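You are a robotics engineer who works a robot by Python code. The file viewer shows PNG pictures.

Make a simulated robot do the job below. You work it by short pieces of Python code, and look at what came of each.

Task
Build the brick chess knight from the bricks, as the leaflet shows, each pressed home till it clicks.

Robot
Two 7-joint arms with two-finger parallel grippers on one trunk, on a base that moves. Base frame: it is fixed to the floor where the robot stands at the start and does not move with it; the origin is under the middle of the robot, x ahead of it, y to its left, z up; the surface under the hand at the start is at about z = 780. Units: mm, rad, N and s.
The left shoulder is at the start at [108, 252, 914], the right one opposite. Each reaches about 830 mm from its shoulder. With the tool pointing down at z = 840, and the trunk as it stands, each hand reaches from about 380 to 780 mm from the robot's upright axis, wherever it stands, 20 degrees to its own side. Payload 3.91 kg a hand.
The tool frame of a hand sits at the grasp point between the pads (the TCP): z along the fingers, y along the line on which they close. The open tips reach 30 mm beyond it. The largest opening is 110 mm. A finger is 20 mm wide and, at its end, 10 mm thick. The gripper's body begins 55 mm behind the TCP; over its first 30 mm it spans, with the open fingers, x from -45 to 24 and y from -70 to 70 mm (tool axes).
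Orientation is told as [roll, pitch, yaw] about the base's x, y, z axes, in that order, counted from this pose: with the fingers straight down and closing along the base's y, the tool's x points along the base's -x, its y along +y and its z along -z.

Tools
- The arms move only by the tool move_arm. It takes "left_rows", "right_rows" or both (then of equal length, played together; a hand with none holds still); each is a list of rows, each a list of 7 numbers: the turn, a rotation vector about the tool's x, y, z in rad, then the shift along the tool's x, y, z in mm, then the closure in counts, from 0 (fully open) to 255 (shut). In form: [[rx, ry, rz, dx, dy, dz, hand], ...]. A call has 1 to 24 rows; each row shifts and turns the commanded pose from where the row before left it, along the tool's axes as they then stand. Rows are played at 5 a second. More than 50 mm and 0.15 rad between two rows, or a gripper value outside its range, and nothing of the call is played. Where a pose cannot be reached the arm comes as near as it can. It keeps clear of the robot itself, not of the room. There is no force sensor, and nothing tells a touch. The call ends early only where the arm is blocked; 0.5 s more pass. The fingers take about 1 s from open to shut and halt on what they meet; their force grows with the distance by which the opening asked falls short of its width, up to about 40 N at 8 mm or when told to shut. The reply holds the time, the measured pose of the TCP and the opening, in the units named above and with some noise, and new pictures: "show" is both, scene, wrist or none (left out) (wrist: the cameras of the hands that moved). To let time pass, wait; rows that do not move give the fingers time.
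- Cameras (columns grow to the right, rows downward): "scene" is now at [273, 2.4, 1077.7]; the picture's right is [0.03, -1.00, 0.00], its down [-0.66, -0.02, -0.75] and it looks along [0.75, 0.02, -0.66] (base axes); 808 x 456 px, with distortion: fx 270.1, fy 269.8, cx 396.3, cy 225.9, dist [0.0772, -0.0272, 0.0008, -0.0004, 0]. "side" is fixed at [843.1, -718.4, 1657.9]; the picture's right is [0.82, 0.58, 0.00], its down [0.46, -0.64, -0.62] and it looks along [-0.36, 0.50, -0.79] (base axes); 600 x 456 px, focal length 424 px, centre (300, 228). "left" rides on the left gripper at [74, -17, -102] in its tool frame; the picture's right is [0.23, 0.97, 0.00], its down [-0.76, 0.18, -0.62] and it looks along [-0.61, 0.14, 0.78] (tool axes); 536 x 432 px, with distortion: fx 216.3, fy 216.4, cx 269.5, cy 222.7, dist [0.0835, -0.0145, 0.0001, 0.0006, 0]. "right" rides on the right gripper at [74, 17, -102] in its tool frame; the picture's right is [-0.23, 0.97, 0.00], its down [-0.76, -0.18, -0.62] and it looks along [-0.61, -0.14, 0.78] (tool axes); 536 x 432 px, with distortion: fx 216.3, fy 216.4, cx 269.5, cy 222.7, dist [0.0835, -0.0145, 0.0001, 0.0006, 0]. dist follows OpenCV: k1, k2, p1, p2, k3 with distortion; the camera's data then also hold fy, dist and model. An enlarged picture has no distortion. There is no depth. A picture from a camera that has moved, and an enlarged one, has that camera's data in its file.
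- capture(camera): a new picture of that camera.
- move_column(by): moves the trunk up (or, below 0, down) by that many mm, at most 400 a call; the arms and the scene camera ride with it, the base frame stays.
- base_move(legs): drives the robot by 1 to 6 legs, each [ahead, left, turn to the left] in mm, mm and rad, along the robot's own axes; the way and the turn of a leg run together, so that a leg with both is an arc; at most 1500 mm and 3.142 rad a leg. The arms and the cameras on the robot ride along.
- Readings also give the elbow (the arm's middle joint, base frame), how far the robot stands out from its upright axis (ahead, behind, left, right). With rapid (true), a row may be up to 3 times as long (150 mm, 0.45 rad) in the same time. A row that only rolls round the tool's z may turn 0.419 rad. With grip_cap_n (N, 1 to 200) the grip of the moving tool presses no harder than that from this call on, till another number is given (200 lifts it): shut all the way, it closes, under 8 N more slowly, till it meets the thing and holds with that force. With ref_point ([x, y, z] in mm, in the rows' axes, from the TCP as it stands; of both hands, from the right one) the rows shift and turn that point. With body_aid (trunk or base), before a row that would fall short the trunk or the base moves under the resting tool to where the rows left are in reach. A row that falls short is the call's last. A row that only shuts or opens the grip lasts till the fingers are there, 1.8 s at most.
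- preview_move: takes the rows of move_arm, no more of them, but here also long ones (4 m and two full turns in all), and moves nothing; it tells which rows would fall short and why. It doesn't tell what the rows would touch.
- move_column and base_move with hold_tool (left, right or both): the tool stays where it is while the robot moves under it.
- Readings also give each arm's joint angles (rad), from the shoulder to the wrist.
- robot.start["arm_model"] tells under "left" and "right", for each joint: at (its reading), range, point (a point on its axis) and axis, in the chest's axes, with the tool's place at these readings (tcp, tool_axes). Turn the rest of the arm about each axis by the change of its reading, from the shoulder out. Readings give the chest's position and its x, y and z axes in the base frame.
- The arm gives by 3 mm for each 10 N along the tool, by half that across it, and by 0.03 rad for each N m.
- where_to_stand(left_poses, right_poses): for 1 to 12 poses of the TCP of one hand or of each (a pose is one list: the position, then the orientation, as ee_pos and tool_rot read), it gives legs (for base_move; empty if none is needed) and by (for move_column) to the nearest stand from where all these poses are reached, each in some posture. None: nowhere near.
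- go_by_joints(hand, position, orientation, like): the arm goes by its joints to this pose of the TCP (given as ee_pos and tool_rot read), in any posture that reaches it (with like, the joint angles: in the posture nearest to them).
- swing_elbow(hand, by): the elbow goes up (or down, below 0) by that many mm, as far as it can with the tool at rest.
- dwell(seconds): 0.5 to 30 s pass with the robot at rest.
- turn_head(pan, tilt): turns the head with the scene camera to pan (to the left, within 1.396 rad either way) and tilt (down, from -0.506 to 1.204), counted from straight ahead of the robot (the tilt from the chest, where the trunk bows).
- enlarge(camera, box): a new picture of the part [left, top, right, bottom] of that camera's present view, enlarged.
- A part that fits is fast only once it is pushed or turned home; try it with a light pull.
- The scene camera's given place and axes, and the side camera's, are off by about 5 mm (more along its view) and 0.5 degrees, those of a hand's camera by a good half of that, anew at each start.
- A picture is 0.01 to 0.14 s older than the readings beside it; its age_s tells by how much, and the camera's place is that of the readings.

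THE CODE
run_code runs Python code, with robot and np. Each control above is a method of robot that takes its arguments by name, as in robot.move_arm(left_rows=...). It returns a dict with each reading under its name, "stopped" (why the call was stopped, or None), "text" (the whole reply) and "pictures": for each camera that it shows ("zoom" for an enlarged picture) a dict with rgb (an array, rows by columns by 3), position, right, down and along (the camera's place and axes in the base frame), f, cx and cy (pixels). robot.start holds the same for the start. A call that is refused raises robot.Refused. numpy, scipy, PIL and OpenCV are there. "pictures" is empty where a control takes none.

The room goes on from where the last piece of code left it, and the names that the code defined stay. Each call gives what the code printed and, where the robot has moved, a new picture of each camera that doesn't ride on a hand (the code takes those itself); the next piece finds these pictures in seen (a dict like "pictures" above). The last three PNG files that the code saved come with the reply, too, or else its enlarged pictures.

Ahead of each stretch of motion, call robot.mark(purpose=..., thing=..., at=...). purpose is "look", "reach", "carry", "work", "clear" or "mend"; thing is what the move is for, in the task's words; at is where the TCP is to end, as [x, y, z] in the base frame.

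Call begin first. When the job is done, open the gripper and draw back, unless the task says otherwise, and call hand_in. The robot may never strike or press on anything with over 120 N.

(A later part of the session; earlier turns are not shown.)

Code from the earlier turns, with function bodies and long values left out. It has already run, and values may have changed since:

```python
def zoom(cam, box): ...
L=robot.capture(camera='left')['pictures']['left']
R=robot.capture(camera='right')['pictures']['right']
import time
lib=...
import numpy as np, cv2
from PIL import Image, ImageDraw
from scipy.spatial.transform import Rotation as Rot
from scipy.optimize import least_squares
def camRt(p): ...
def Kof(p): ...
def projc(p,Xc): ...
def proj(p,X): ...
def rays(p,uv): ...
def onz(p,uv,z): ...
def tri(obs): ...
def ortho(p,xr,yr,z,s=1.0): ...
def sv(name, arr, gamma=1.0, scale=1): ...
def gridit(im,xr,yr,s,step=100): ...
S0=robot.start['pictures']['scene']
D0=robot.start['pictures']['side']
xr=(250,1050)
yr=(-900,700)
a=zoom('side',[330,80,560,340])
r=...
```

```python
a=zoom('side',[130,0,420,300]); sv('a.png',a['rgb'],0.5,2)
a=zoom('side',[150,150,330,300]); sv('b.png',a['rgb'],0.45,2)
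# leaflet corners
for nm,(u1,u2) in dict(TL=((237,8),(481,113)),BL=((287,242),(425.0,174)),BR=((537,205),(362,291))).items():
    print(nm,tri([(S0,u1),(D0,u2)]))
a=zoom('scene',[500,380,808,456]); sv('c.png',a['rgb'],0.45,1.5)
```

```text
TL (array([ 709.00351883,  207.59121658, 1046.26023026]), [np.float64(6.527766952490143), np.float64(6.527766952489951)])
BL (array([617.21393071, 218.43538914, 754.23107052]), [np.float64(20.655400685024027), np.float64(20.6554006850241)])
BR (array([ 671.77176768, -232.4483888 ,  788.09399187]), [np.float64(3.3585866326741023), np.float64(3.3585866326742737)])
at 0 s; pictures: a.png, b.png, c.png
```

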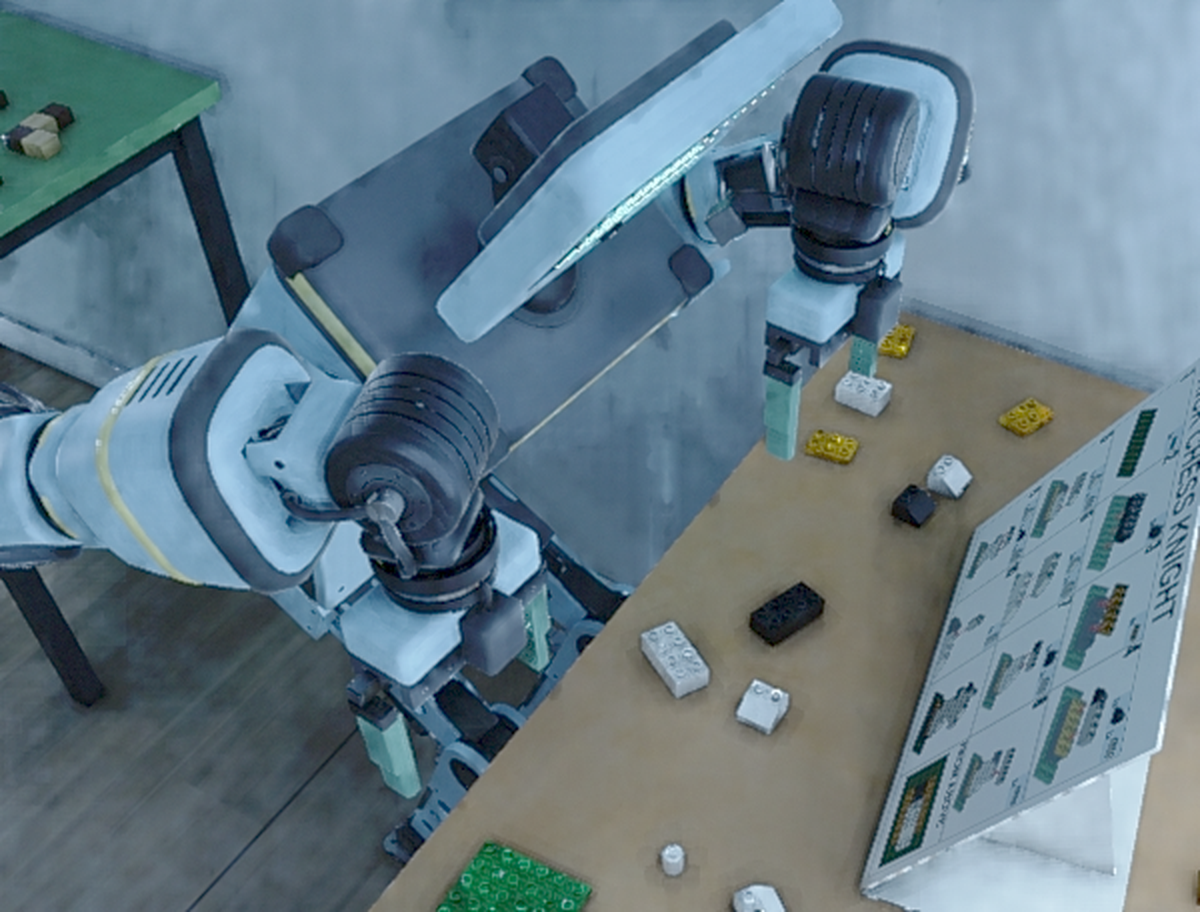

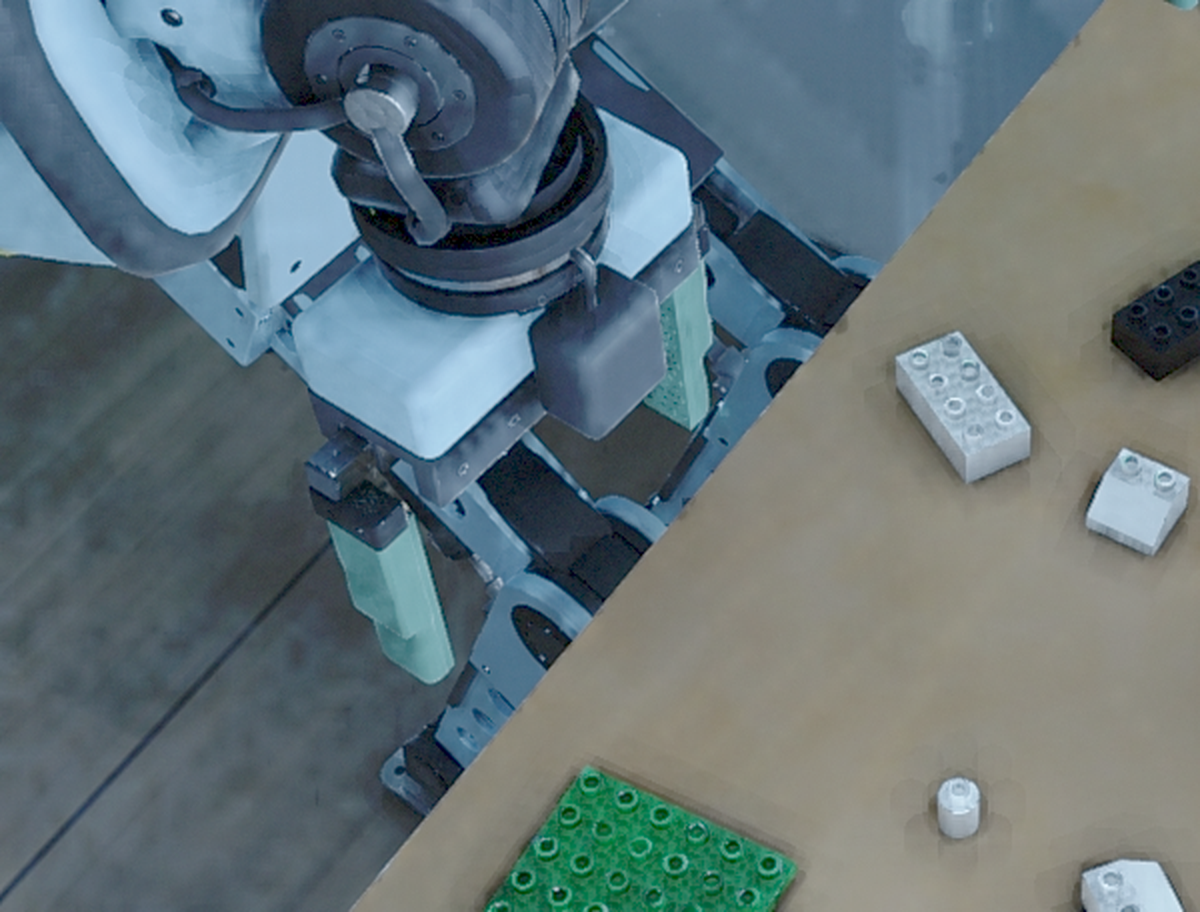

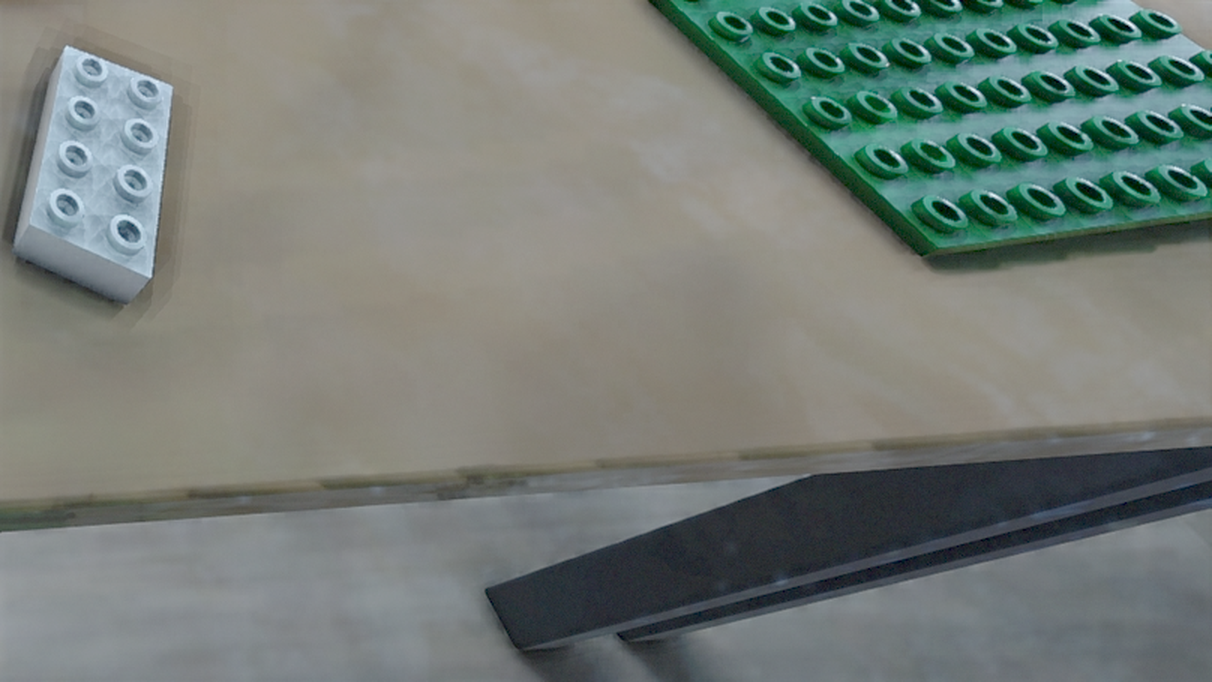

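```python
lib1 = r'''
G=dict(P=16.0,H=19.2,Hp=6.4,Hb=6.4,sr=4.8,si=3.0,sh=4.0,gap=0.1,lip=3.5,rr=7.9)
KIND=dict(b24=(4,2,'H'),b23=(3,2,'H'),b22=(2,2,'H'),b26=(6,2,'H'),p23=(3,2,'Hp'),base=(10,6,'Hb'),slope=(2,2,'H'),round=(1,1,'H'))
def Tof(x,y,z,yaw=0,rx=0,ry=0):
    T=np.eye(4); T[:3,:3]=Rot.from_euler('xyz',[rx,ry,yaw]).as_matrix(); T[:3,3]=[x,y,z]; return T
def inv(T):
    o=np.eye(4); o[:3,:3]=T[:3,:3].T; o[:3,3]=-T[:3,:3].T@T[:3,3]; return o
def app(T,X): return np.atleast_2d(X)@T[:3,:3].T+T[:3,3]
def desc(T):
    e=Rot.from_matrix(T[:3,:3]).as_euler('xyz')
    return 'xyz %s  rx %.2f ry %.2f yaw %.2f deg'%(np.round(T[:3,3],2),*np.degrees(e))
def yawof(T): return np.arctan2(T[1,0],T[0,0])
def studs(kind,g=None):
    g=g or G; n,m,_=KIND[kind]; P=g['P']
    if kind=='slope': return [(-P/2,-P/2),(-P/2,P/2)]
    return [((i-(n-1)/2)*P,(j-(m-1)/2)*P) for i in range(n) for j in range(m)]
def model(kind,g=None,cam=None):
    g=g or G; n,m,hk=KIND[kind]; H=g[hk]; a=n*g['P']/2-g['gap']; b=m*g['P']/2-g['gap']
    pts=[];tan=[];lab=[]
    def seg(p,q,l,N):
        p=np.array(p,float);q=np.array(q,float); s=(np.arange(N)+1)/(N+1)
        pts.append(p+s[:,None]*(q-p)); tan.append(np.tile((q-p)/np.linalg.norm(q-p),(N,1))); lab.extend([l]*N)
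    def ring(x,y,z,r,l,N=20):
        t=np.arange(N)*2*np.pi/N
        pts.append(np.c_[x+r*np.cos(t),y+r*np.sin(t),np.full(N,z)]); tan.append(np.c_[-np.sin(t),np.cos(t),np.zeros(N)]); lab.extend([l]*N)
    for x,y in studs(kind,g):
        ring(x,y,H+g['sh'],g['sr'],0); ring(x,y,H+g['sh'],g['si'],1,16); ring(x,y,H,g['sr'],2,16)
    nv=10 if hk=='H' else 3
    if kind=='round':
        ring(0,0,H,g['rr'],3,40); ring(0,0,0,g['rr'],4,40)
        if cam is not None:
            th=np.arctan2(cam[1],cam[0]); d=np.hypot(cam[0],cam[1]); al=np.arccos(min(1,g['rr']/d))
            for s in (-1,1):
                x,y=g['rr']*np.cos(th+s*al),g['rr']*np.sin(th+s*al); seg((x,y,0),(x,y,H),5,14)
    elif kind=='slope':
        L=g['lip']; x0=g.get('x0',0.)
        for s in (-1,1):
            seg((-a,s*b,H),(x0,s*b,H),3,10); seg((x0,s*b,H),(a,s*b,L),3,14); seg((a,s*b,L),(a,s*b,0),5,2)
            seg((-a,s*b,0),(a,s*b,0),4,20); seg((-a,s*b,0),(-a,s*b,H),5,10)
        for x,z,l in((-a,H,3),(x0,H,3),(a,L,3),(a,0,4),(-a,0,4)): seg((x,-b,z),(x,b,z),l,20)
    else:
        for z,l in((H,3),(0,4)):
            for s in(-1,1):
                seg((-a,s*b,z),(a,s*b,z),l,10*n); seg((s*a,-b,z),(s*a,b,z),l,10*m)
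        for s in(-1,1):
            for t in(-1,1): seg((s*a,t*b,0),(s*a,t*b,H),5,nv)
    return np.vstack(pts),np.vstack(tan),np.array(lab)
def boxhs(lo,hi):
    return np.vstack([np.eye(3),-np.eye(3)]),np.r_[hi,-np.array(lo,float)]
def cylhs(x,y,r,z0,z1,N=16):
    t=np.arange(N)*2*np.pi/N; A=np.c_[np.cos(t),np.sin(t),np.zeros(N)]
    return np.vstack([A,[0,0,1],[0,0,-1]]),np.r_[A@[x,y,0]+r*np.cos(np.pi/N),z1,-z0]
def solids(kind,g=None,grow=0.):
    g=g or G; n,m,hk=KIND[kind]; H=g[hk]; a=n*g['P']/2-g['gap']; b=m*g['P']/2-g['gap']
    if kind=='round': out=[cylhs(0,0,g['rr'],0,H,24)]
    else:
        A,B=boxhs([-a,-b,0],[a,b,H])
        if kind=='slope':
            x0=g.get('x0',0.); nn=np.array([H-g['lip'],0,a-x0]); nn/=np.linalg.norm(nn); A=np.vstack([A,nn]); B=np.r_[B,nn@[x0,0,H]]
        out=[(A,B)]
    for x,y in studs(kind,g): out.append(cylhs(x,y,g['sr'],H-0.5,H+g['sh']))
    return [(A,B+grow) for A,B in out]
def place(sol,T):
    return [(A@T[:3,:3].T,B+(A@T[:3,:3].T)@T[:3,3]) for A,B in sol]
def visible(X,c,sol,eps=0.06):
    D=c-X; vis=np.ones(len(X),bool)
    for A,B in sol:
        num=(B-eps)[None]-X@A.T; den=D@A.T
        with np.errstate(divide='ignore',invalid='ignore'): t=num/den
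        t1=np.where(den>0,t,np.inf).min(1); t0=np.where(den<0,t,-np.inf).max(1)
        vis&=~((np.maximum(t0,0)<np.minimum(t1,1)))
    return vis
def prep(p,sig=1.0):
    key='_g%.1f'%sig
    if key not in p:
        a=(p['rgb'].astype(np.float32)/255+0.01)**0.6
        a=cv2.GaussianBlur(a,(0,0),sig)
        p[key]=(cv2.Sobel(a,cv2.CV_32F,1,0,ksize=3)/8,cv2.Sobel(a,cv2.CV_32F,0,1,ksize=3)/8)
    return p[key]
def gsamp(p,uv,n,sig):
    gx,gy=prep(p,sig); sh=uv.shape[:-1]
    u=uv[...,0].reshape(sh[0],-1).astype(np.float32); v=uv[...,1].reshape(sh[0],-1).astype(np.float32)
    a=cv2.remap(gx,u,v,cv2.INTER_LINEAR); b=cv2.remap(gy,u,v,cv2.INTER_LINEAR)
    a=a.reshape(sh+(3,)); b=b.reshape(sh+(3,))
    return np.sqrt(((a*n[...,0:1]+b*n[...,1:2])**2).mean(-1))
def pnorm(p,X,Tn):
    uv=proj(p,X); d=proj(p,X+0.05*Tn)-uv; d/=np.linalg.norm(d,axis=1,keepdims=True)+1e-12
    return uv,np.c_[-d[:,1],d[:,0]]
def vismodel(kind,T,p,occ=(),g=None,labs=None):
    c=np.array(p['position'],float); X,Tn,lab=model(kind,g,app(inv(T),c)[0])
    Xw=app(T,X); v=visible(Xw,c,place(solids(kind,g),T)+list(occ))
    uv=proj(p,Xw); h,w=p['rgb'].shape[:2]
    v&=(uv[:,0]>4)&(uv[:,0]<w-5)&(uv[:,1]>4)&(uv[:,1]<h-5)
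    if labs is not None: v&=np.isin(lab,labs)
    return X,Tn,lab,v
def coarse(kind,T,p,occ=(),rng=8,step=0.5,yr=10,ystep=2,sig=1.5,labs=(0,1,3,4,5)):
    X,Tn,lab,v=vismodel(kind,T,p,occ,labs=labs); X=X[v];Tn=Tn[v]
    if len(X)>500:
        k=np.random.RandomState(0).choice(len(X),500,replace=False); X=X[k];Tn=Tn[k]
    best=(-1,None); d=np.arange(-rng,rng+1e-6,step); DX,DY=[q.ravel() for q in np.meshgrid(d,d)]
    for yw in np.radians(np.arange(-yr,yr+1e-6,ystep)):
        T1=T@Tof(0,0,0,yw); Xw=app(T1,X); uv,n=pnorm(p,Xw,Tn@T1[:3,:3].T)
        off=DX[:,None]*T[:3,0]+DY[:,None]*T[:3,1]
        U=proj(p,(Xw[None]+off[:,None]).reshape(-1,3)).reshape(len(DX),len(X),2)
        s=np.sqrt(gsamp(p,U,n[None],sig)).mean(1); i=s.argmax()
        if s[i]>best[0]:
            T2=T1.copy(); T2[:3,3]+=off[i]; best=(s[i],T2)
    return best[1],best[0]
def match(p,Xw,Tw,k,sig=1.0):
    uv,n=pnorm(p,Xw,Tw); s=np.arange(-k,k+0.01,0.5)
    g=gsamp(p,uv[:,None]+s[None,:,None]*n[:,None],n[:,None],sig)
    pk=np.zeros_like(g,bool); pk[:,1:-1]=(g[:,1:-1]>=g[:,2:])&(g[:,1:-1]>g[:,:-2])
    sc=g*pk*np.exp(-0.5*(s/k)**2)[None]; i=np.clip(sc.argmax(1),1,len(s)-2); r=np.arange(len(g))
    a,b,c=g[r,i-1],g[r,i],g[r,i+1]; o=np.clip(0.5*(a-c)/(a-2*b+c-1e-9),-1,1)
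    w=np.clip((b-0.003)/0.015,0,1)*(sc.max(1)>0)
    return uv+(s[i]+0.5*o)[:,None]*n,n,w
def dT(q): 
    T=np.eye(4); T[:3,:3]=Rot.from_rotvec(q[3:6]).as_matrix(); T[:3,3]=q[:3]; return T
def fit(items,T,pics,occ=(),dof=(0,1,5),ks=(4,3,2,2),gfree=(),labs=(0,1,2,3,4,5),g=None,sig=1.0,ret=False):
    # items: list of (kind, local T); T: pose of the whole
    if isinstance(items,str): items=[(items,np.eye(4))]
    if isinstance(pics,dict): pics=[pics]
    g=dict(g or G); dof=list(dof)
    for k in ks:
        M=[]
        for p in pics:
            for j,(kind,Tl) in enumerate(items):
                oc=list(occ)+[s for i,(k2,T2) in enumerate(items) if i!=j for s in place(solids(k2,g),T@T2)]
                Tk=T@Tl; X,Tn,lab,v=vismodel(kind,Tk,p,oc,g,labs)
                if v.sum()<3: continue
                m,n,w=match(p,app(Tk,X[v]),Tn[v]@Tk[:3,:3].T,k,sig)
                M.append((p,kind,Tl,X[v],v,m,n,w,app(inv(Tk),p['position'])[0]))
        def res(z):
            q=np.zeros(6); q[dof]=z[:len(dof)]; q[3:]/=30; T1=T@dT(q); g1=dict(g)
            for a,b in zip(gfree,z[len(dof):]): g1[a]=g.get(a,0)+b
            o=[]
            for p,kind,Tl,X,v,m,n,w,cl in M:
                if gfree: X=model(kind,g1,cl)[0][v]
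                o.append(w*((proj(p,app(T1@Tl,X))-m)*n).sum(1))
            return np.concatenate(o)
        s=least_squares(res,np.zeros(len(dof)+len(gfree)),loss='cauchy',f_scale=0.6,diff_step=None,x_scale=1.0)
        q=np.zeros(6); q[dof]=s.x[:len(dof)]; q[3:]/=30; T=T@dT(q)
        for a,b in zip(gfree,s.x[len(dof):]): g[a]=g.get(a,0)+b
    W=np.concatenate([m[7] for m in M]); r=s.fun[W>0.3]/W[W>0.3]
    info=dict(n=len(r),N=len(W),med=round(float(np.median(np.abs(r))),2),g={a:round(g[a],2) for a in gfree})
    if ret: info['M']=[(m[0],app(T@m[2],m[3]),m[5],m[6],m[7]) for m in M]
    return T,info
def draw(p,things,occ=(),g=None,gamma=0.6,scale=2,crop=True,pad=25,cols=((255,0,0),(255,255,0),(0,255,255),(255,0,255))):
    a=((p['rgb']/255.)**gamma*255).astype(np.uint8); a=cv2.resize(a,None,fx=scale,fy=scale,interpolation=cv2.INTER_CUBIC); U=[]
    for j,th in enumerate(things):
        kind,T=th[:2]
        oc=list(occ)+[s for i,t2 in enumerate(things) if i!=j for s in place(solids(t2[0],g),t2[1])]
        X,Tn,lab,v=vismodel(kind,T,p,oc,g); uv=(proj(p,app(T,X[v]))+0.5)*scale-0.5; U.append(uv)
        for q in uv: cv2.circle(a,(int(round(q[0]*8)),int(round(q[1]*8))),8,cols[th[2] if len(th)>2 else 0],-1,cv2.LINE_AA,3)
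    if crop and sum(map(len,U)):
        U=np.vstack(U); lo=np.maximum(U.min(0)-pad*scale,0).astype(int); hi=(U.max(0)+pad*scale).astype(int); a=a[lo[1]:hi[1],lo[0]:hi[0]]
    return a
def montage(ims,w=None,name='a.png',H=None):
    w=w or len(ims); H=H or max(i.shape[0] for i in ims)
    ims=[cv2.resize(i,(max(1,int(i.shape[1]*H/i.shape[0])),H),interpolation=cv2.INTER_AREA) if i.shape[0]!=H else i for i in ims]
    rows=[np.hstack(ims[i:i+w]) for i in range(0,len(ims),w)]; W=max(r.shape[1] for r in rows)
    Image.fromarray(np.vstack([np.pad(r,((0,0),(0,W-r.shape[1]),(0,0))) for r in rows])).save(name)
def zoom_at(cam,ref,X,mag=6.0):
    h,w=ref['rgb'].shape[:2]; c=proj(ref,X)[0]; bw,bh=w/mag/2,h/mag/2
    c=np.clip(c,[bw,bh],[w-bw,h-bh])
    return robot.enlarge(camera=cam,box=[float(c[0]-bw),float(c[1]-bh),float(c[0]+bw),float(c[1]+bh)])['pictures']['zoom']
'''
open('lib1.py','w').write(lib1); exec(lib1)
t=time.time()
zs=zoom_at('scene',S0,[425,-135,795]); zl=zoom_at('left',L,[425,-135,795],4); zd=zoom_at('side',D0,[425,-135,795]); print(time.time()-t)
for z in (zs,zl,zd): print(z['f'],z['cx'],z['cy'],z['rgb'].shape)
ims=[]
for z in (zs,zl,zd):
    T,s=coarse('b24',Tof(420,-130,780,np.radians(-27)),z,rng=14,step=1,sig=2)
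    T,s=coarse('b24',T,z,rng=2,step=.5,yr=3,ystep=1,sig=1.5)
    T,info=fit('b24',T,z); print(desc(T),s,info)
    ims.append(draw(z,[('b24',T)]))
montage(ims,H=700)
```

```text
3.3875200748443604
1635.2 -369.6 -408.7 (455, 808, 3)
910.5 648.7 878.7 (434, 536, 3)
2545.2 307.8 298.2 (456, 600, 3)
xyz [ 422.71 -132.33  780.  ]  rx 0.00 ry 0.00 yaw -25.32 deg 0.18287499810684907 {'n': 346, 'N': 554, 'med': 0.67, 'g': {}}
xyz [ 423.27 -128.99  780.  ]  rx 0.00 ry 0.00 yaw -25.07 deg 0.18415516114659383 {'n': 388, 'N': 535, 'med': 0.77, 'g': {}}
xyz [ 424.97 -131.38  780.  ]  rx 0.00 ry 0.00 yaw -25.52 deg 0.18718183017576082 {'n': 520, 'N': 570, 'med': 0.32, 'g': {}}
at 0 s; pictures: a.png
```

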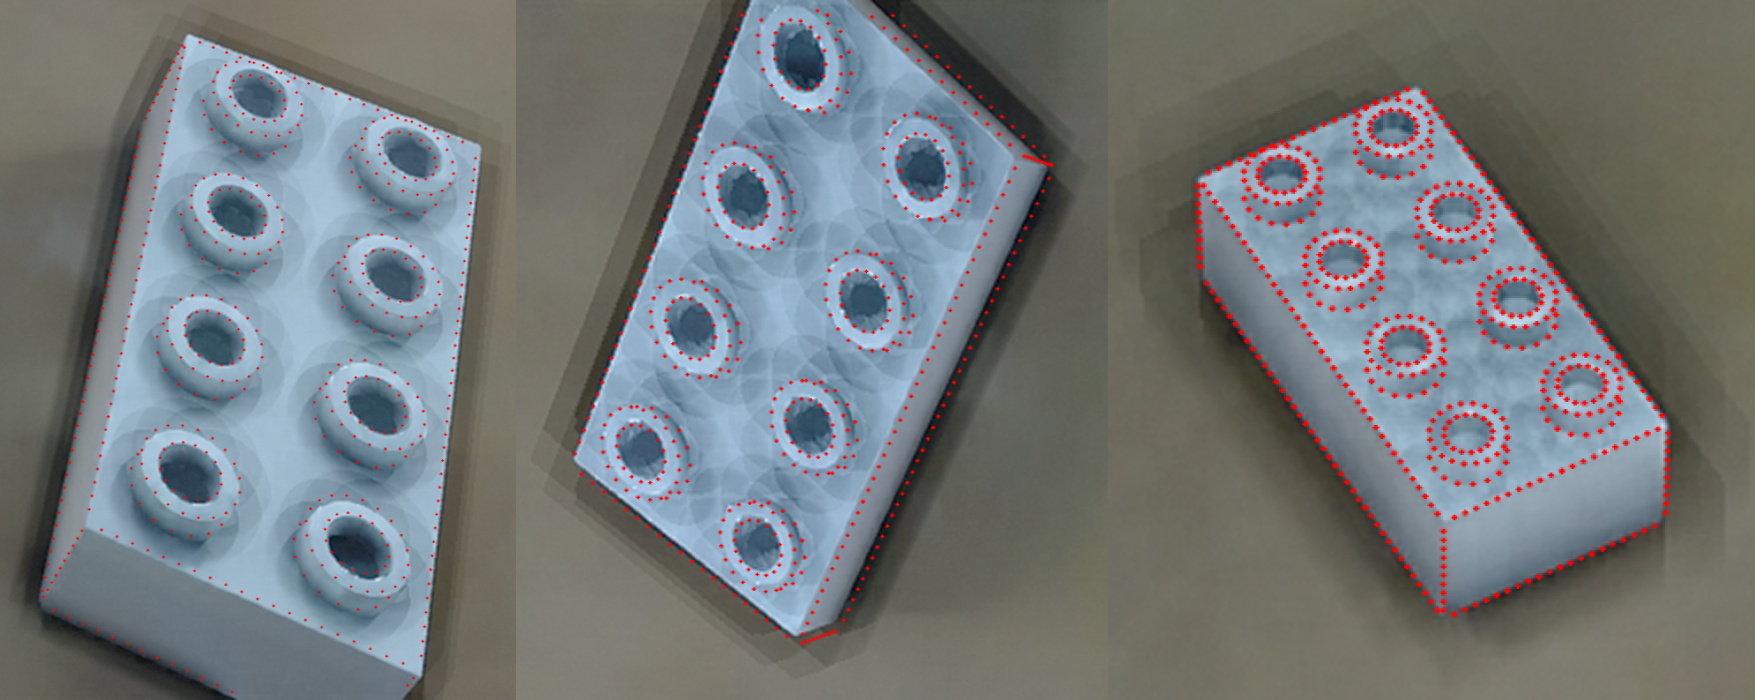

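```python
ims=[]
def quick(kind,T0,z,rng=14,yr=12,occ=()):
    T,s=coarse(kind,T0,z,occ,rng=rng,step=1,yr=yr if kind!='round' else 0,ystep=3,sig=2)
    T,s=coarse(kind,T,z,occ,rng=1.5,step=.5,yr=3 if kind!='round' else 0,ystep=1,sig=1.5)
    T,info=fit(kind,T,z,occ,dof=(0,1,5) if kind!='round' else (0,1)); info['s']=round(float(s),3)
    return T,info
for kind,T0,gf in [('b24',Tof(422.7,-132,780,np.radians(-25)),('H','sr','si','sh','gap')),('b24',Tof(472,-30,780,np.radians(78)),('H','sr','si','sh','gap')),
    ('p23',Tof(388,190,780,np.radians(10)),('Hp','sr','si','sh','gap')),('slope',Tof(513,-130,780,np.radians(-85)),('H','sr','si','sh','lip','x0')),('round',Tof(538,-295,780),('H','rr','sr','si','sh')),('b23',Tof(372,278,780,0),('H','sr','si','sh','gap'))]:
    z=zoom_at('scene',S0,T0[:3,3]+[0,0,10],5)
    T,info=quick(kind,T0,z); print(kind,desc(T),info)
    T2,info=fit(kind,T,z,dof=(0,1,2,3,4,5) if kind!='round' else (0,1),gfree=gf,ks=(5,4,3,2,2)); print('   ',desc(T2),info)
    g=dict(G); g.update(info['g'])
    ims.append(draw(z,[(kind,T2)],g=g))
montage(ims,w=3,H=550)
```

```text
b24 xyz [ 422.86 -132.44  780.  ]  rx 0.00 ry 0.00 yaw -25.35 deg {'n': 426, 'N': 568, 'med': 0.75, 'g': {}, 's': 0.187}
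    xyz [ 420.33 -130.3   784.93]  rx 0.08 ry -0.40 yaw -25.39 deg {'n': 546, 'N': 568, 'med': 0.25, 'g': {'H': np.float64(18.72), 'sr': np.float64(4.66), 'si': np.float64(2.97), 'sh': np.float64(4.19), 'gap': np.float64(0.18)}}
b24 xyz [475.17 -28.1  780.  ]  rx 0.00 ry 0.00 yaw 75.03 deg {'n': 440, 'N': 537, 'med': 0.76, 'g': {}, 's': 0.168}
    xyz [471.01 -27.33 786.31]  rx -0.03 ry -0.14 yaw 75.03 deg {'n': 496, 'N': 537, 'med': 0.24, 'g': {'H': np.float64(18.77), 'sr': np.float64(4.68), 'si': np.float64(2.99), 'sh': np.float64(4.06), 'gap': np.float64(0.16)}}
p23 xyz [385.72 199.45 780.  ]  rx 0.00 ry 0.00 yaw 11.07 deg {'n': 352, 'N': 428, 'med': 0.75, 'g': {}, 's': 0.17}
    xyz [383.99 196.09 785.46]  rx 0.29 ry -0.31 yaw 10.99 deg {'n': 405, 'N': 428, 'med': 0.23, 'g': {'Hp': np.float64(5.76), 'sr': np.float64(4.68), 'si': np.float64(2.95), 'sh': np.float64(4.25), 'gap': np.float64(0.22)}}
slope xyz [ 516.23 -132.43  780.  ]  rx 0.00 ry 0.00 yaw -84.97 deg {'n': 198, 'N': 256, 'med': 0.42, 'g': {}, 's': 0.16}
    xyz [ 512.64 -130.69  784.62]  rx 0.25 ry -0.50 yaw -85.04 deg {'n': 243, 'N': 255, 'med': 0.14, 'g': {'H': np.float64(18.84), 'sr': np.float64(4.68), 'si': np.float64(2.92), 'sh': np.float64(4.17), 'lip': np.float64(6.24), 'x0': np.float64(-0.12)}}
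round xyz [ 542.36 -302.81  780.  ]  rx 0.00 ry 0.00 yaw 0.00 deg {'n': 124, 'N': 127, 'med': 0.37, 'g': {}, 's': 0.206}
    xyz [ 542.48 -302.96  780.  ]  rx 0.00 ry 0.00 yaw 0.00 deg {'n': 124, 'N': 127, 'med': 0.24, 'g': {'H': np.float64(18.88), 'rr': np.float64(7.96), 'sr': np.float64(4.75), 'si': np.float64(2.89), 'sh': np.float64(4.29)}}
b23 xyz [371.66 286.68 780.  ]  rx 0.00 ry 0.00 yaw 1.80 deg {'n': 323, 'N': 440, 'med': 0.73, 'g': {}, 's': 0.162}
    xyz [370.39 282.18 784.68]  rx 0.25 ry -0.23 yaw 1.75 deg {'n': 391, 'N': 438, 'med': 0.22, 'g': {'H': np.float64(18.97), 'sr': np.float64(4.66), 'si': np.float64(2.92), 'sh': np.float64(4.19), 'gap': np.float64(0.22)}}
at 0 s; pictures: a.png
```

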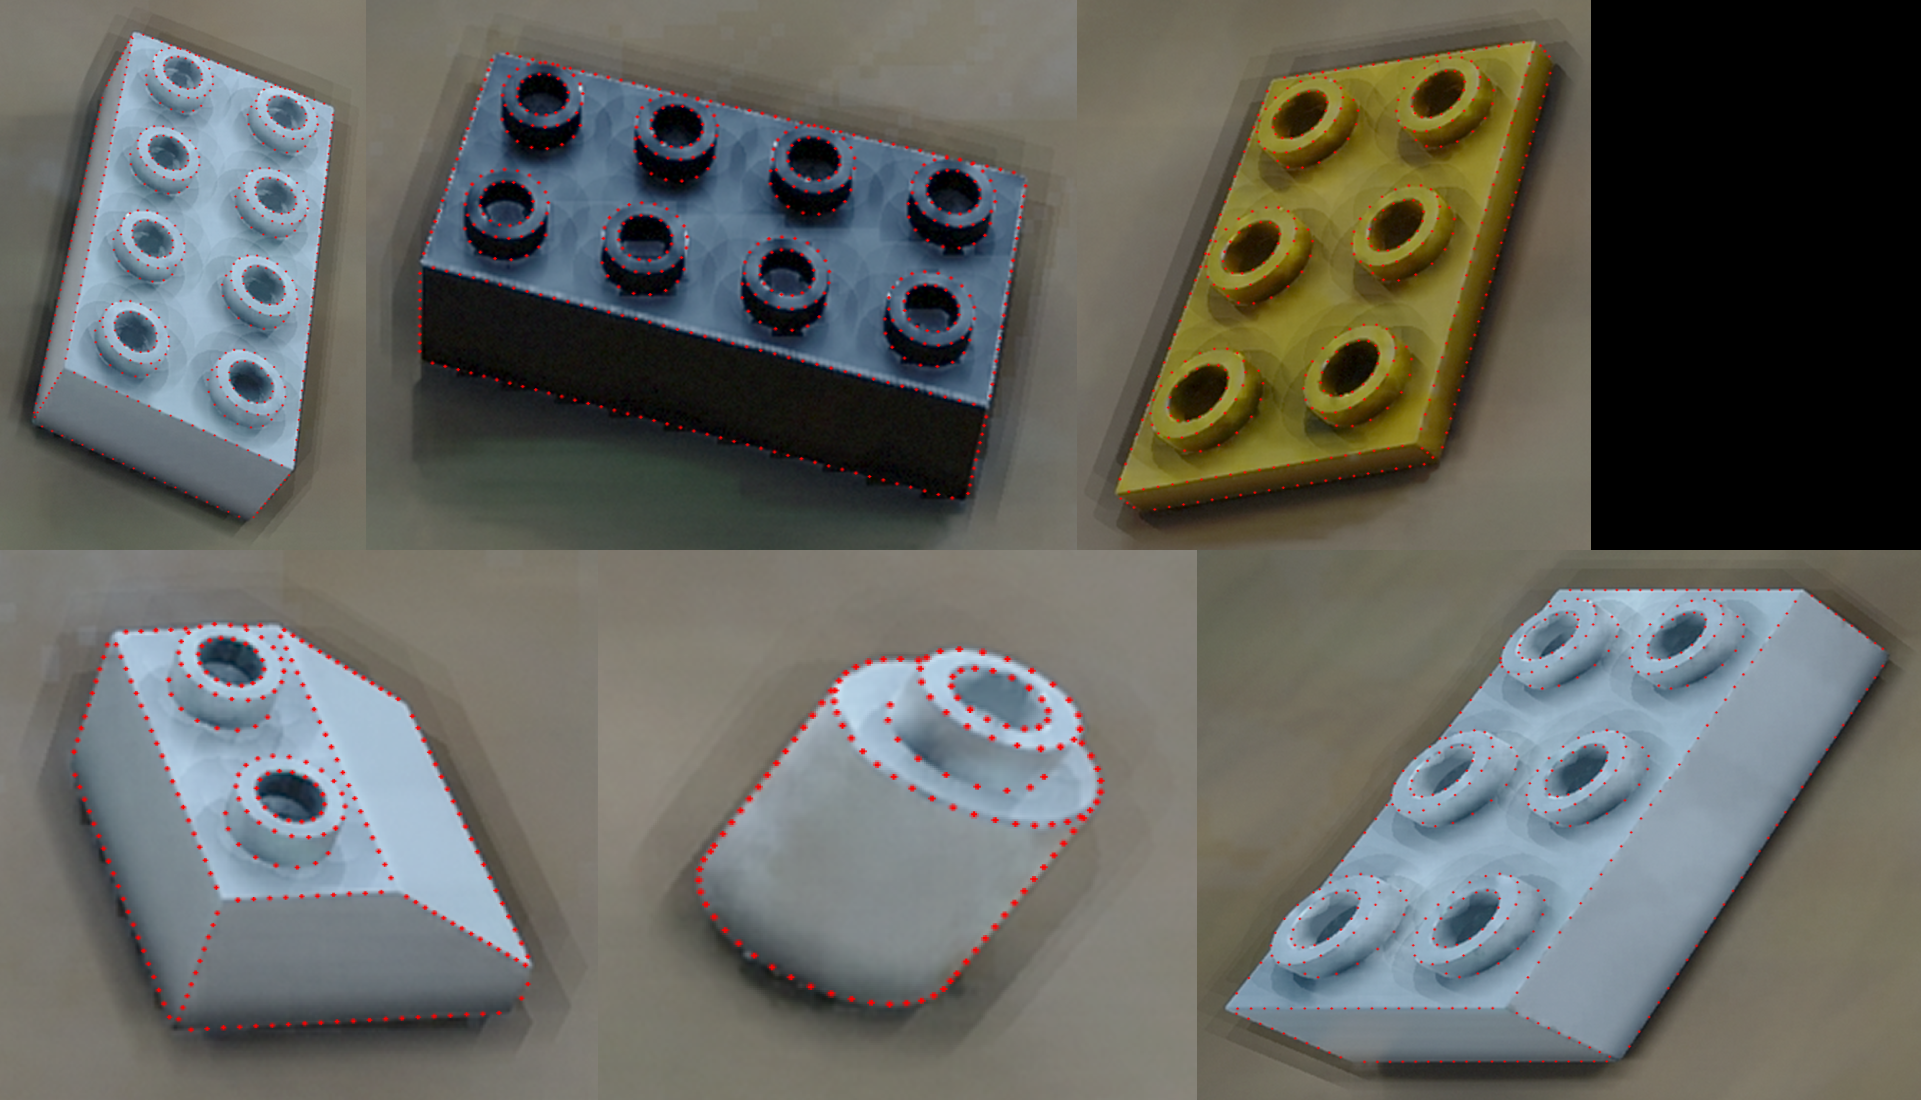

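```python
G.update(H=18.9,Hp=6.0,Hb=6.0,sr=4.68,si=2.95,sh=4.2,gap=0.2,lip=6.1,rr=7.8,x0=-0.12)
rad=np.radians
init=dict(K1=('b24',475,-28,75),K2=('b24',692,-325,85),K3=('b24',790,-422,58),Y1=('p23',390,190,11),Y2=('p23',530,345,70),Y3=('p23',362,380,115),Y4=('p23',903,-75,15),
 W24=('b24',424,-131,-25),W23a=('b23',372,280,2),W23b=('b23',770,-292,37),W22a=('b22',595,-508,25),W22b=('b22',915,-135,28),K22=('b22',805,298,25),W26=('b26',735,380,20),
 WS1=('slope',513,-130,-85),WS2=('slope',618,-295,130),WS3=('slope',508,218,0),KS1=('slope',500,162,0),KS2=('slope',597,-428,130),R1=('round',540,-297,0),R2=('round',716,-411,0),RED=('b22',885,112,-12))
parts={}; ims=[]; ZD={}
for k,(kind,x,y,yw) in init.items():
    z=zoom_at('side',D0,[x,y,790],6); ZD[k]=z
    T0=Tof(x,y,780,rad(yw))
    if kind=='slope':
        T,s=coarse(kind,T0,z,rng=7,step=1,yr=180,ystep=6,sig=1.5); T0=T
    T,info=quick(kind,T0,z,rng=8,yr=24)
    parts[k]=(kind,T); print(k,kind,desc(T),info)
    im=draw(z,[(kind,T)],gamma=0.5,scale=2,pad=12); cv2.putText(im,k,(3,25),0,0.9,(255,255,0),2); ims.append(im)
montage(ims,w=6,H=260)
```

```text
K1 b24 xyz [476.37 -29.04 780.  ]  rx 0.00 ry 0.00 yaw 75.03 deg {'n': 452, 'N': 570, 'med': 0.28, 'g': {}, 's': 0.127}
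K2 b24 xyz [ 694.53 -323.78  780.  ]  rx 0.00 ry 0.00 yaw 82.52 deg {'n': 525, 'N': 570, 'med': 0.24, 'g': {}, 's': 0.152}
K3 b24 xyz [ 792.45 -424.61  780.  ]  rx 0.00 ry 0.00 yaw 55.09 deg {'n': 549, 'N': 570, 'med': 0.35, 'g': {}, 's': 0.176}
Y1 p23 xyz [389.41 193.6  780.  ]  rx 0.00 ry 0.00 yaw 10.96 deg {'n': 365, 'N': 415, 'med': 0.31, 'g': {}, 's': 0.176}
Y2 p23 xyz [530.81 349.89 780.  ]  rx 0.00 ry 0.00 yaw 75.34 deg {'n': 406, 'N': 419, 'med': 0.33, 'g': {}, 's': 0.165}
Y3 p23 xyz [355.68 385.3  780.  ]  rx 0.00 ry 0.00 yaw 107.79 deg {'n': 333, 'N': 418, 'med': 0.46, 'g': {}, 's': 0.149}
Y4 p23 xyz [905.92 -70.55 780.  ]  rx 0.00 ry 0.00 yaw 19.01 deg {'n': 407, 'N': 429, 'med': 0.31, 'g': {}, 's': 0.227}
W24 b24 xyz [ 424.87 -131.29  780.  ]  rx 0.00 ry 0.00 yaw -25.53 deg {'n': 508, 'N': 570, 'med': 0.22, 'g': {}, 's': 0.187}
W23a b23 xyz [375.82 278.88 780.  ]  rx 0.00 ry 0.00 yaw 1.62 deg {'n': 373, 'N': 437, 'med': 0.34, 'g': {}, 's': 0.168}
W23b b23 xyz [ 771.98 -292.57  780.  ]  rx 0.00 ry 0.00 yaw 47.42 deg {'n': 411, 'N': 449, 'med': 0.22, 'g': {}, 's': 0.194}
W22a b22 xyz [ 595.86 -509.63  780.  ]  rx 0.00 ry 0.00 yaw 23.00 deg {'n': 311, 'N': 330, 'med': 0.27, 'g': {}, 's': 0.222}
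W22b b22 xyz [ 916.07 -138.65  780.  ]  rx 0.00 ry 0.00 yaw 29.62 deg {'n': 313, 'N': 329, 'med': 0.23, 'g': {}, 's': 0.217}
K22 b22 xyz [806.13 294.45 780.  ]  rx 0.00 ry 0.00 yaw 36.71 deg {'n': 291, 'N': 319, 'med': 0.4, 'g': {}, 's': 0.174}
W26 b26 xyz [729.76 368.68 780.  ]  rx 0.00 ry 0.00 yaw 28.40 deg {'n': 565, 'N': 783, 'med': 0.4, 'g': {}, 's': 0.16}
WS1 slope xyz [ 516.16 -131.18  780.  ]  rx 0.00 ry 0.00 yaw -85.08 deg {'n': 234, 'N': 252, 'med': 0.22, 'g': {}, 's': 0.216}
WS2 slope xyz [ 621.3  -293.46  780.  ]  rx 0.00 ry 0.00 yaw 57.55 deg {'n': 237, 'N': 260, 'med': 0.26, 'g': {}, 's': 0.211}
WS3 slope xyz [511.06 215.97 780.  ]  rx 0.00 ry 0.00 yaw 0.15 deg {'n': 226, 'N': 248, 'med': 0.25, 'g': {}, 's': 0.214}
KS1 slope xyz [502.28 159.96 780.  ]  rx 0.00 ry 0.00 yaw -2.00 deg {'n': 226, 'N': 248, 'med': 0.35, 'g': {}, 's': 0.134}
KS2 slope xyz [ 595.78 -427.4   780.  ]  rx 0.00 ry 0.00 yaw -113.24 deg {'n': 208, 'N': 252, 'med': 0.39, 'g': {}, 's': 0.126}
R1 round xyz [ 541.27 -297.52  780.  ]  rx 0.00 ry 0.00 yaw 0.00 deg {'n': 122, 'N': 133, 'med': 0.4, 'g': {}, 's': 0.212}
R2 round xyz [ 718.19 -409.58  780.  ]  rx 0.00 ry 0.00 yaw 0.00 deg {'n': 127, 'N': 135, 'med': 0.28, 'g': {}, 's': 0.221}
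RED b22 xyz [885.78 110.14 780.  ]  rx 0.00 ry 0.00 yaw -21.07 deg {'n': 311, 'N': 324, 'med': 0.35, 'g': {}, 's': 0.199}
at 0 s; pictures: a.png
```

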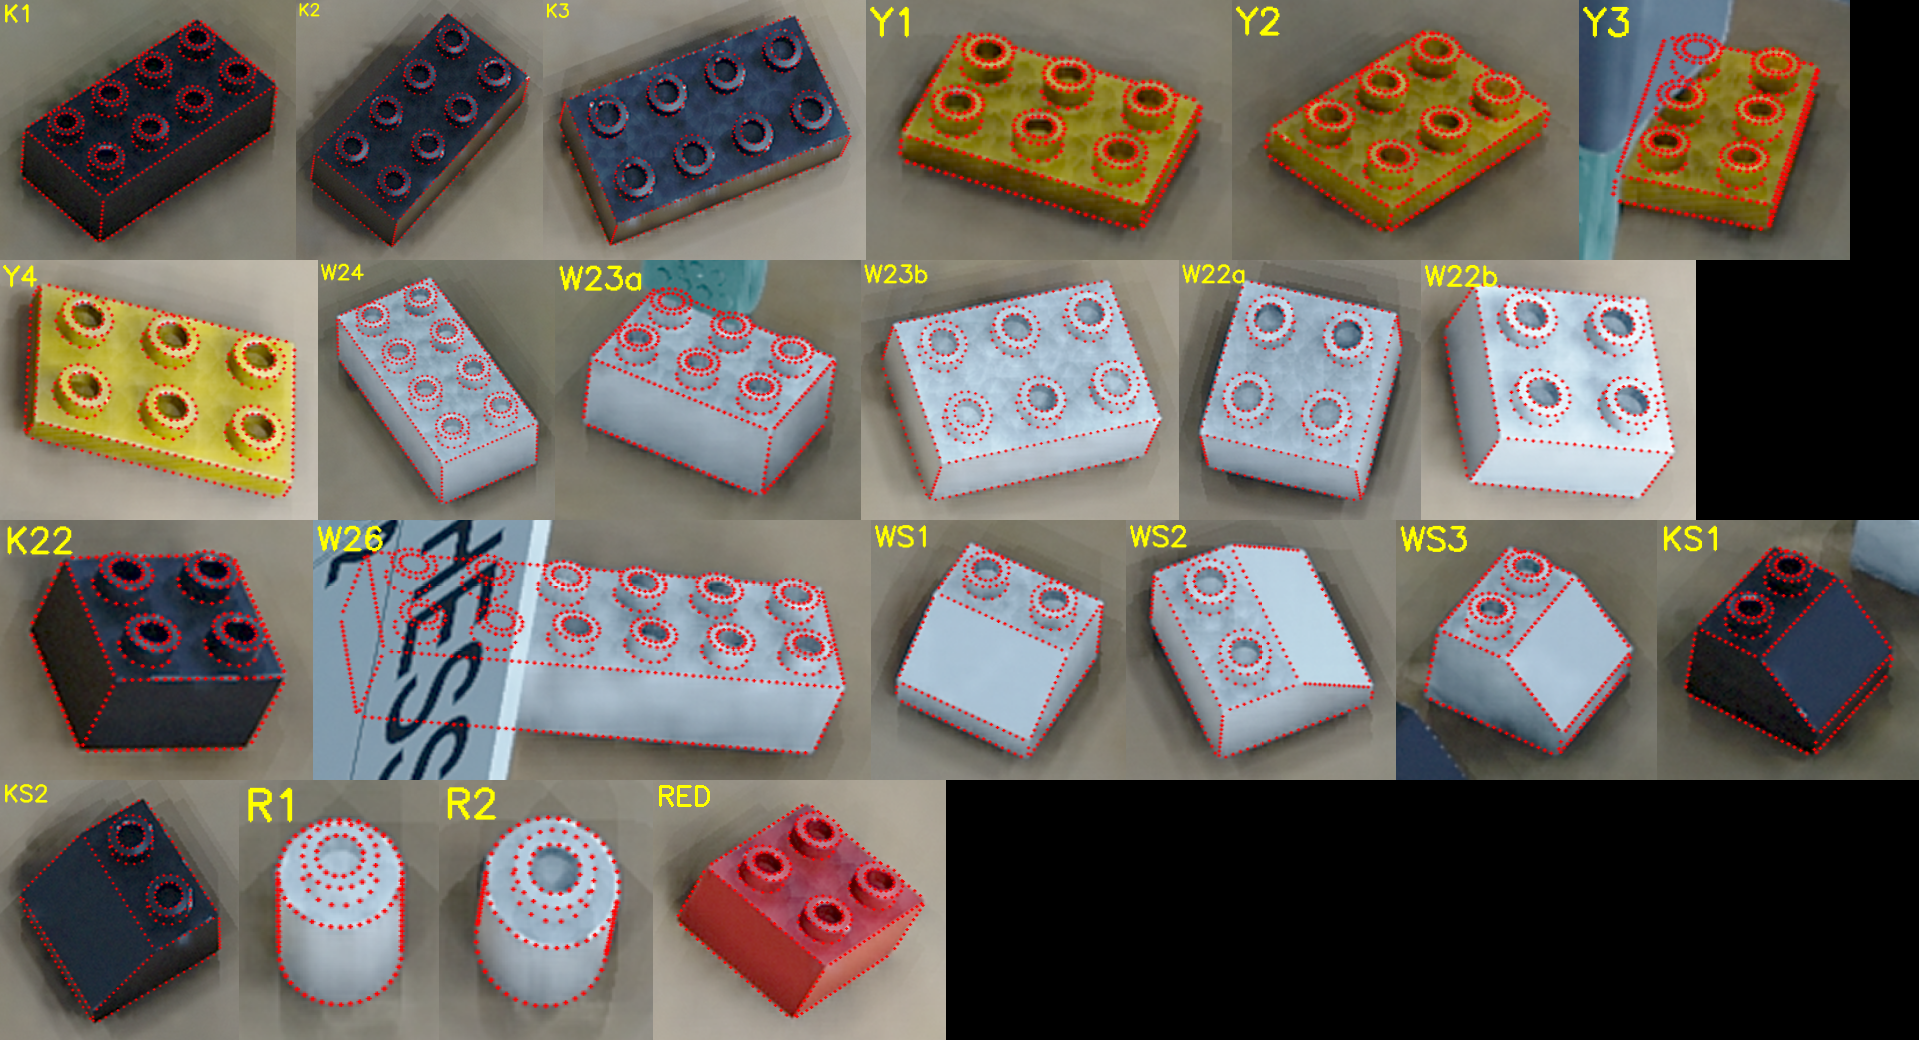

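```python
z=zoom_at('side',D0,[465,-437,786],5); ZD['BASE']=z
T,info=quick('base',Tof(467,-438,780,rad(-83)),z,rng=7,yr=6); print(desc(T),info); parts['BASE']=('base',T)
REF=dict(scene=S0,side=D0,left=L,right=R)
vis=dict(scene=['K1','K2','K3','Y1','Y2','W24','W23a','W22a','W26','WS1','WS2','WS3','KS1','R1','R2','BASE'],
 side=[k for k in parts if k not in('Y3','W26')],
 left=['K1','K2','K3','Y1','Y2','W24','WS1','WS2','WS3','KS1','R1','R2'],
 right=['BASE','W22a','KS2','K2','R1','R2','WS1','W24'])
OBS=[]; ims=[]
for cam,ks in vis.items():
    for k in ks:
        kind,T=parts[k]
        z=ZD[k] if cam=='side' else zoom_at(cam,REF[cam],T[:3,3]+[0,0,8],6 if k!='BASE' else 3.5)
        if cam!='side':
            T,s=coarse(kind,T,z,rng=7 if k=='BASE' else 12,step=1,yr=0,sig=2)
            T,s=coarse(kind,T,z,rng=1.5,step=.5,yr=0,sig=1.5)
        T,info=fit(kind,T,z,dof=(0,1,2,5) if kind!='round' else (0,1),ks=(5,3,2,2),ret=True)
        M=info.pop('M')[0]
        OBS.append(dict(cam=cam,k=k,p=z,Xl=app(inv(T),M[1]),m=M[2],n=M[3],w=M[4]))
        if cam!='side':
            print(cam,k,desc(T),info)
            im=draw(z,[(kind,T)],gamma=0.5,scale=1,pad=12); cv2.putText(im,cam[0]+k,(3,20),0,0.7,(255,255,0),2); ims.append(im)
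montage(ims,w=8,H=180)
```

```text
xyz [ 467.26 -436.98  780.  ]  rx 0.00 ry 0.00 yaw -81.77 deg {'n': 2939, 'N': 3187, 'med': 0.25, 'g': {}, 's': 0.18}
scene K1 xyz [471.07 -27.46 786.04]  rx 0.00 ry 0.00 yaw 74.94 deg {'n': 504, 'N': 537, 'med': 0.39, 'g': {}}
scene K2 xyz [ 691.07 -323.36  785.91]  rx 0.00 ry 0.00 yaw 82.42 deg {'n': 485, 'N': 538, 'med': 0.38, 'g': {}}
scene K3 xyz [ 789.6  -424.68  786.32]  rx 0.00 ry 0.00 yaw 55.11 deg {'n': 489, 'N': 529, 'med': 0.38, 'g': {}}
scene Y1 xyz [384.02 196.08 785.17]  rx 0.00 ry 0.00 yaw 11.09 deg {'n': 403, 'N': 428, 'med': 0.32, 'g': {}}
scene Y2 xyz [525.32 352.54 786.31]  rx 0.00 ry 0.00 yaw 75.25 deg {'n': 400, 'N': 417, 'med': 0.29, 'g': {}}
scene W24 xyz [ 419.84 -129.96  785.35]  rx 0.00 ry 0.00 yaw -25.45 deg {'n': 519, 'N': 556, 'med': 0.32, 'g': {}}
scene W23a xyz [370.44 282.39 784.43]  rx 0.00 ry 0.00 yaw 1.86 deg {'n': 390, 'N': 438, 'med': 0.38, 'g': {}}
scene W22a xyz [ 591.39 -508.63  786.09]  rx 0.00 ry 0.00 yaw 22.97 deg {'n': 276, 'N': 307, 'med': 0.28, 'g': {}}
scene W26 xyz [723.42 370.87 787.72]  rx 0.00 ry 0.00 yaw 28.44 deg {'n': 700, 'N': 752, 'med': 0.36, 'g': {}}
scene WS1 xyz [ 511.1  -129.8   786.22]  rx 0.00 ry 0.00 yaw -84.88 deg {'n': 233, 'N': 255, 'med': 0.41, 'g': {}}
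scene WS2 xyz [ 616.44 -292.    786.59]  rx 0.00 ry 0.00 yaw 57.25 deg {'n': 212, 'N': 244, 'med': 0.26, 'g': {}}
scene WS3 xyz [506.58 219.07 784.97]  rx 0.00 ry 0.00 yaw 0.12 deg {'n': 222, 'N': 254, 'med': 0.37, 'g': {}}
scene KS1 xyz [497.77 162.83 784.82]  rx 0.00 ry 0.00 yaw -2.07 deg {'n': 211, 'N': 260, 'med': 0.45, 'g': {}}
scene R1 xyz [ 542.37 -303.    780.  ]  rx 0.00 ry 0.00 yaw 0.00 deg {'n': 122, 'N': 127, 'med': 0.75, 'g': {}}
scene R2 xyz [ 724.71 -418.43  780.  ]  rx 0.00 ry 0.00 yaw 0.00 deg {'n': 109, 'N': 127, 'med': 0.47, 'g': {}}
scene BASE xyz [ 462.57 -435.5   786.08]  rx 0.00 ry 0.00 yaw -81.79 deg {'n': 2073, 'N': 2222, 'med': 0.39, 'g': {}}
left K1 xyz [474.44 -28.11 775.26]  rx 0.00 ry 0.00 yaw 75.15 deg {'n': 506, 'N': 538, 'med': 0.5, 'g': {}}
left K2 xyz [ 694.42 -323.15  774.45]  rx 0.00 ry 0.00 yaw 82.83 deg {'n': 493, 'N': 551, 'med': 0.32, 'g': {}}
left K3 xyz [ 792.8  -423.89  774.61]  rx 0.00 ry 0.00 yaw 55.51 deg {'n': 496, 'N': 542, 'med': 0.33, 'g': {}}
left Y1 xyz [386.69 195.02 773.25]  rx 0.00 ry 0.00 yaw 10.97 deg {'n': 384, 'N': 427, 'med': 0.25, 'g': {}}
left Y2 xyz [527.75 351.7  772.67]  rx 0.00 ry 0.00 yaw 75.44 deg {'n': 403, 'N': 420, 'med': 0.3, 'g': {}}
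left W24 xyz [ 423.51 -130.79  774.46]  rx 0.00 ry 0.00 yaw -25.29 deg {'n': 498, 'N': 540, 'med': 0.43, 'g': {}}
left WS1 xyz [ 515.18 -130.68  773.85]  rx 0.00 ry 0.00 yaw -84.60 deg {'n': 245, 'N': 260, 'med': 0.35, 'g': {}}
left WS2 xyz [ 621.4  -293.58  773.85]  rx 0.00 ry 0.00 yaw 57.47 deg {'n': 217, 'N': 248, 'med': 0.3, 'g': {}}
left WS3 xyz [508.67 217.7  772.88]  rx 0.00 ry 0.00 yaw 0.20 deg {'n': 246, 'N': 260, 'med': 0.28, 'g': {}}
left KS1 xyz [499.88 161.64 773.18]  rx 0.00 ry 0.00 yaw -2.19 deg {'n': 229, 'N': 260, 'med': 0.33, 'g': {}}
left R1 xyz [ 538.67 -293.06  780.  ]  rx 0.00 ry 0.00 yaw 0.00 deg {'n': 111, 'N': 129, 'med': 0.57, 'g': {}}
left R2 xyz [ 713.25 -403.07  780.  ]  rx 0.00 ry 0.00 yaw 0.00 deg {'n': 119, 'N': 127, 'med': 0.39, 'g': {}}
right BASE xyz [ 464.82 -435.77  780.28]  rx 0.00 ry 0.00 yaw -81.98 deg {'n': 3030, 'N': 3103, 'med': 0.27, 'g': {}}
right W22a xyz [ 593.68 -509.29  779.73]  rx 0.00 ry 0.00 yaw 22.70 deg {'n': 307, 'N': 327, 'med': 0.23, 'g': {}}
right KS2 xyz [ 592.46 -426.49  782.19]  rx 0.00 ry 0.00 yaw -112.68 deg {'n': 229, 'N': 250, 'med': 0.34, 'g': {}}
right K2 xyz [ 692.17 -323.4   781.38]  rx 0.00 ry 0.00 yaw 82.32 deg {'n': 508, 'N': 559, 'med': 0.25, 'g': {}}
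right R1 xyz [ 539.66 -296.45  780.  ]  rx 0.00 ry 0.00 yaw 0.00 deg {'n': 124, 'N': 134, 'med': 0.33, 'g': {}}
right R2 xyz [ 716.9  -409.46  780.  ]  rx 0.00 ry 0.00 yaw 0.00 deg {'n': 119, 'N': 129, 'med': 0.21, 'g': {}}
right WS1 xyz [ 515.26 -129.06  779.3 ]  rx 0.00 ry 0.00 yaw -85.02 deg {'n': 227, 'N': 251, 'med': 0.31, 'g': {}}
right W24 xyz [ 423.52 -129.    779.46]  rx 0.00 ry 0.00 yaw -25.64 deg {'n': 349, 'N': 386, 'med': 0.33, 'g': {}}
at 0 s; pictures: none, as the robot has not moved
```

```python
def tool_T(pos,rot):
    T=np.eye(4); T[:3,:3]=Rot.from_euler('xyz',rot).as_matrix()@np.diag([-1.,1,-1]); T[:3,3]=pos; return T
def camT(p):
    Rm,t=camRt(p); T=np.eye(4); T[:3,:3]=Rm; T[:3,3]=t; return T
st=robot.start
TL0=tool_T(st['left_ee_pos'],st['left_tool_rot']); TR0=tool_T(st['right_ee_pos'],st['right_tool_rot'])
print(np.round(inv(TL0)@camT(L),4)); print(np.round(inv(TR0)@camT(R),4))
ims=[]; ZF={}
for cam,ref,Tt in(('left',L,TL0),('right',R,TR0)):
    for s in(-1,1):
        z=zoom_at(cam,ref,app(Tt,[0,s*58,10])[0],4.5); ZF[cam,s]=z
        a=((z['rgb']/255.)**0.6*255).astype(np.uint8).copy()
        a=cv2.resize(a,None,fx=1.6,fy=1.6,interpolation=cv2.INTER_CUBIC)
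        for x in(-10,10):
            for y in(55,65):
                q=proj(z,app(Tt,[[x,s*y,30],[x,s*y,0]]))*1.6; cv2.line(a,tuple(q[0].astype(int)),tuple(q[1].astype(int)),(255,0,0),1); cv2.circle(a,tuple(q[0].astype(int)),3,(255,255,0),-1)
        ims.append(a)
montage(ims,w=2,name='fing.png')
```

```text
[[ 2.28800e-01 -7.60500e-01 -6.07700e-01  7.30003e+01]
 [ 9.73500e-01  1.79500e-01  1.42000e-01 -1.68000e+01]
 [ 1.10000e-03 -6.24100e-01  7.81400e-01 -1.00227e+02]
 [ 0.00000e+00  0.00000e+00  0.00000e+00  1.00000e+00]]
[[-2.275000e-01 -7.612000e-01 -6.074000e-01  7.500000e+01]
 [ 9.738000e-01 -1.786000e-01 -1.409000e-01  1.560220e+01]
 [-1.200000e-03 -6.235000e-01  7.818000e-01 -1.021844e+02]
 [ 0.000000e+00  0.000000e+00  0.000000e+00  1.000000e+00]]
at 0 s; pictures: fing.png
```

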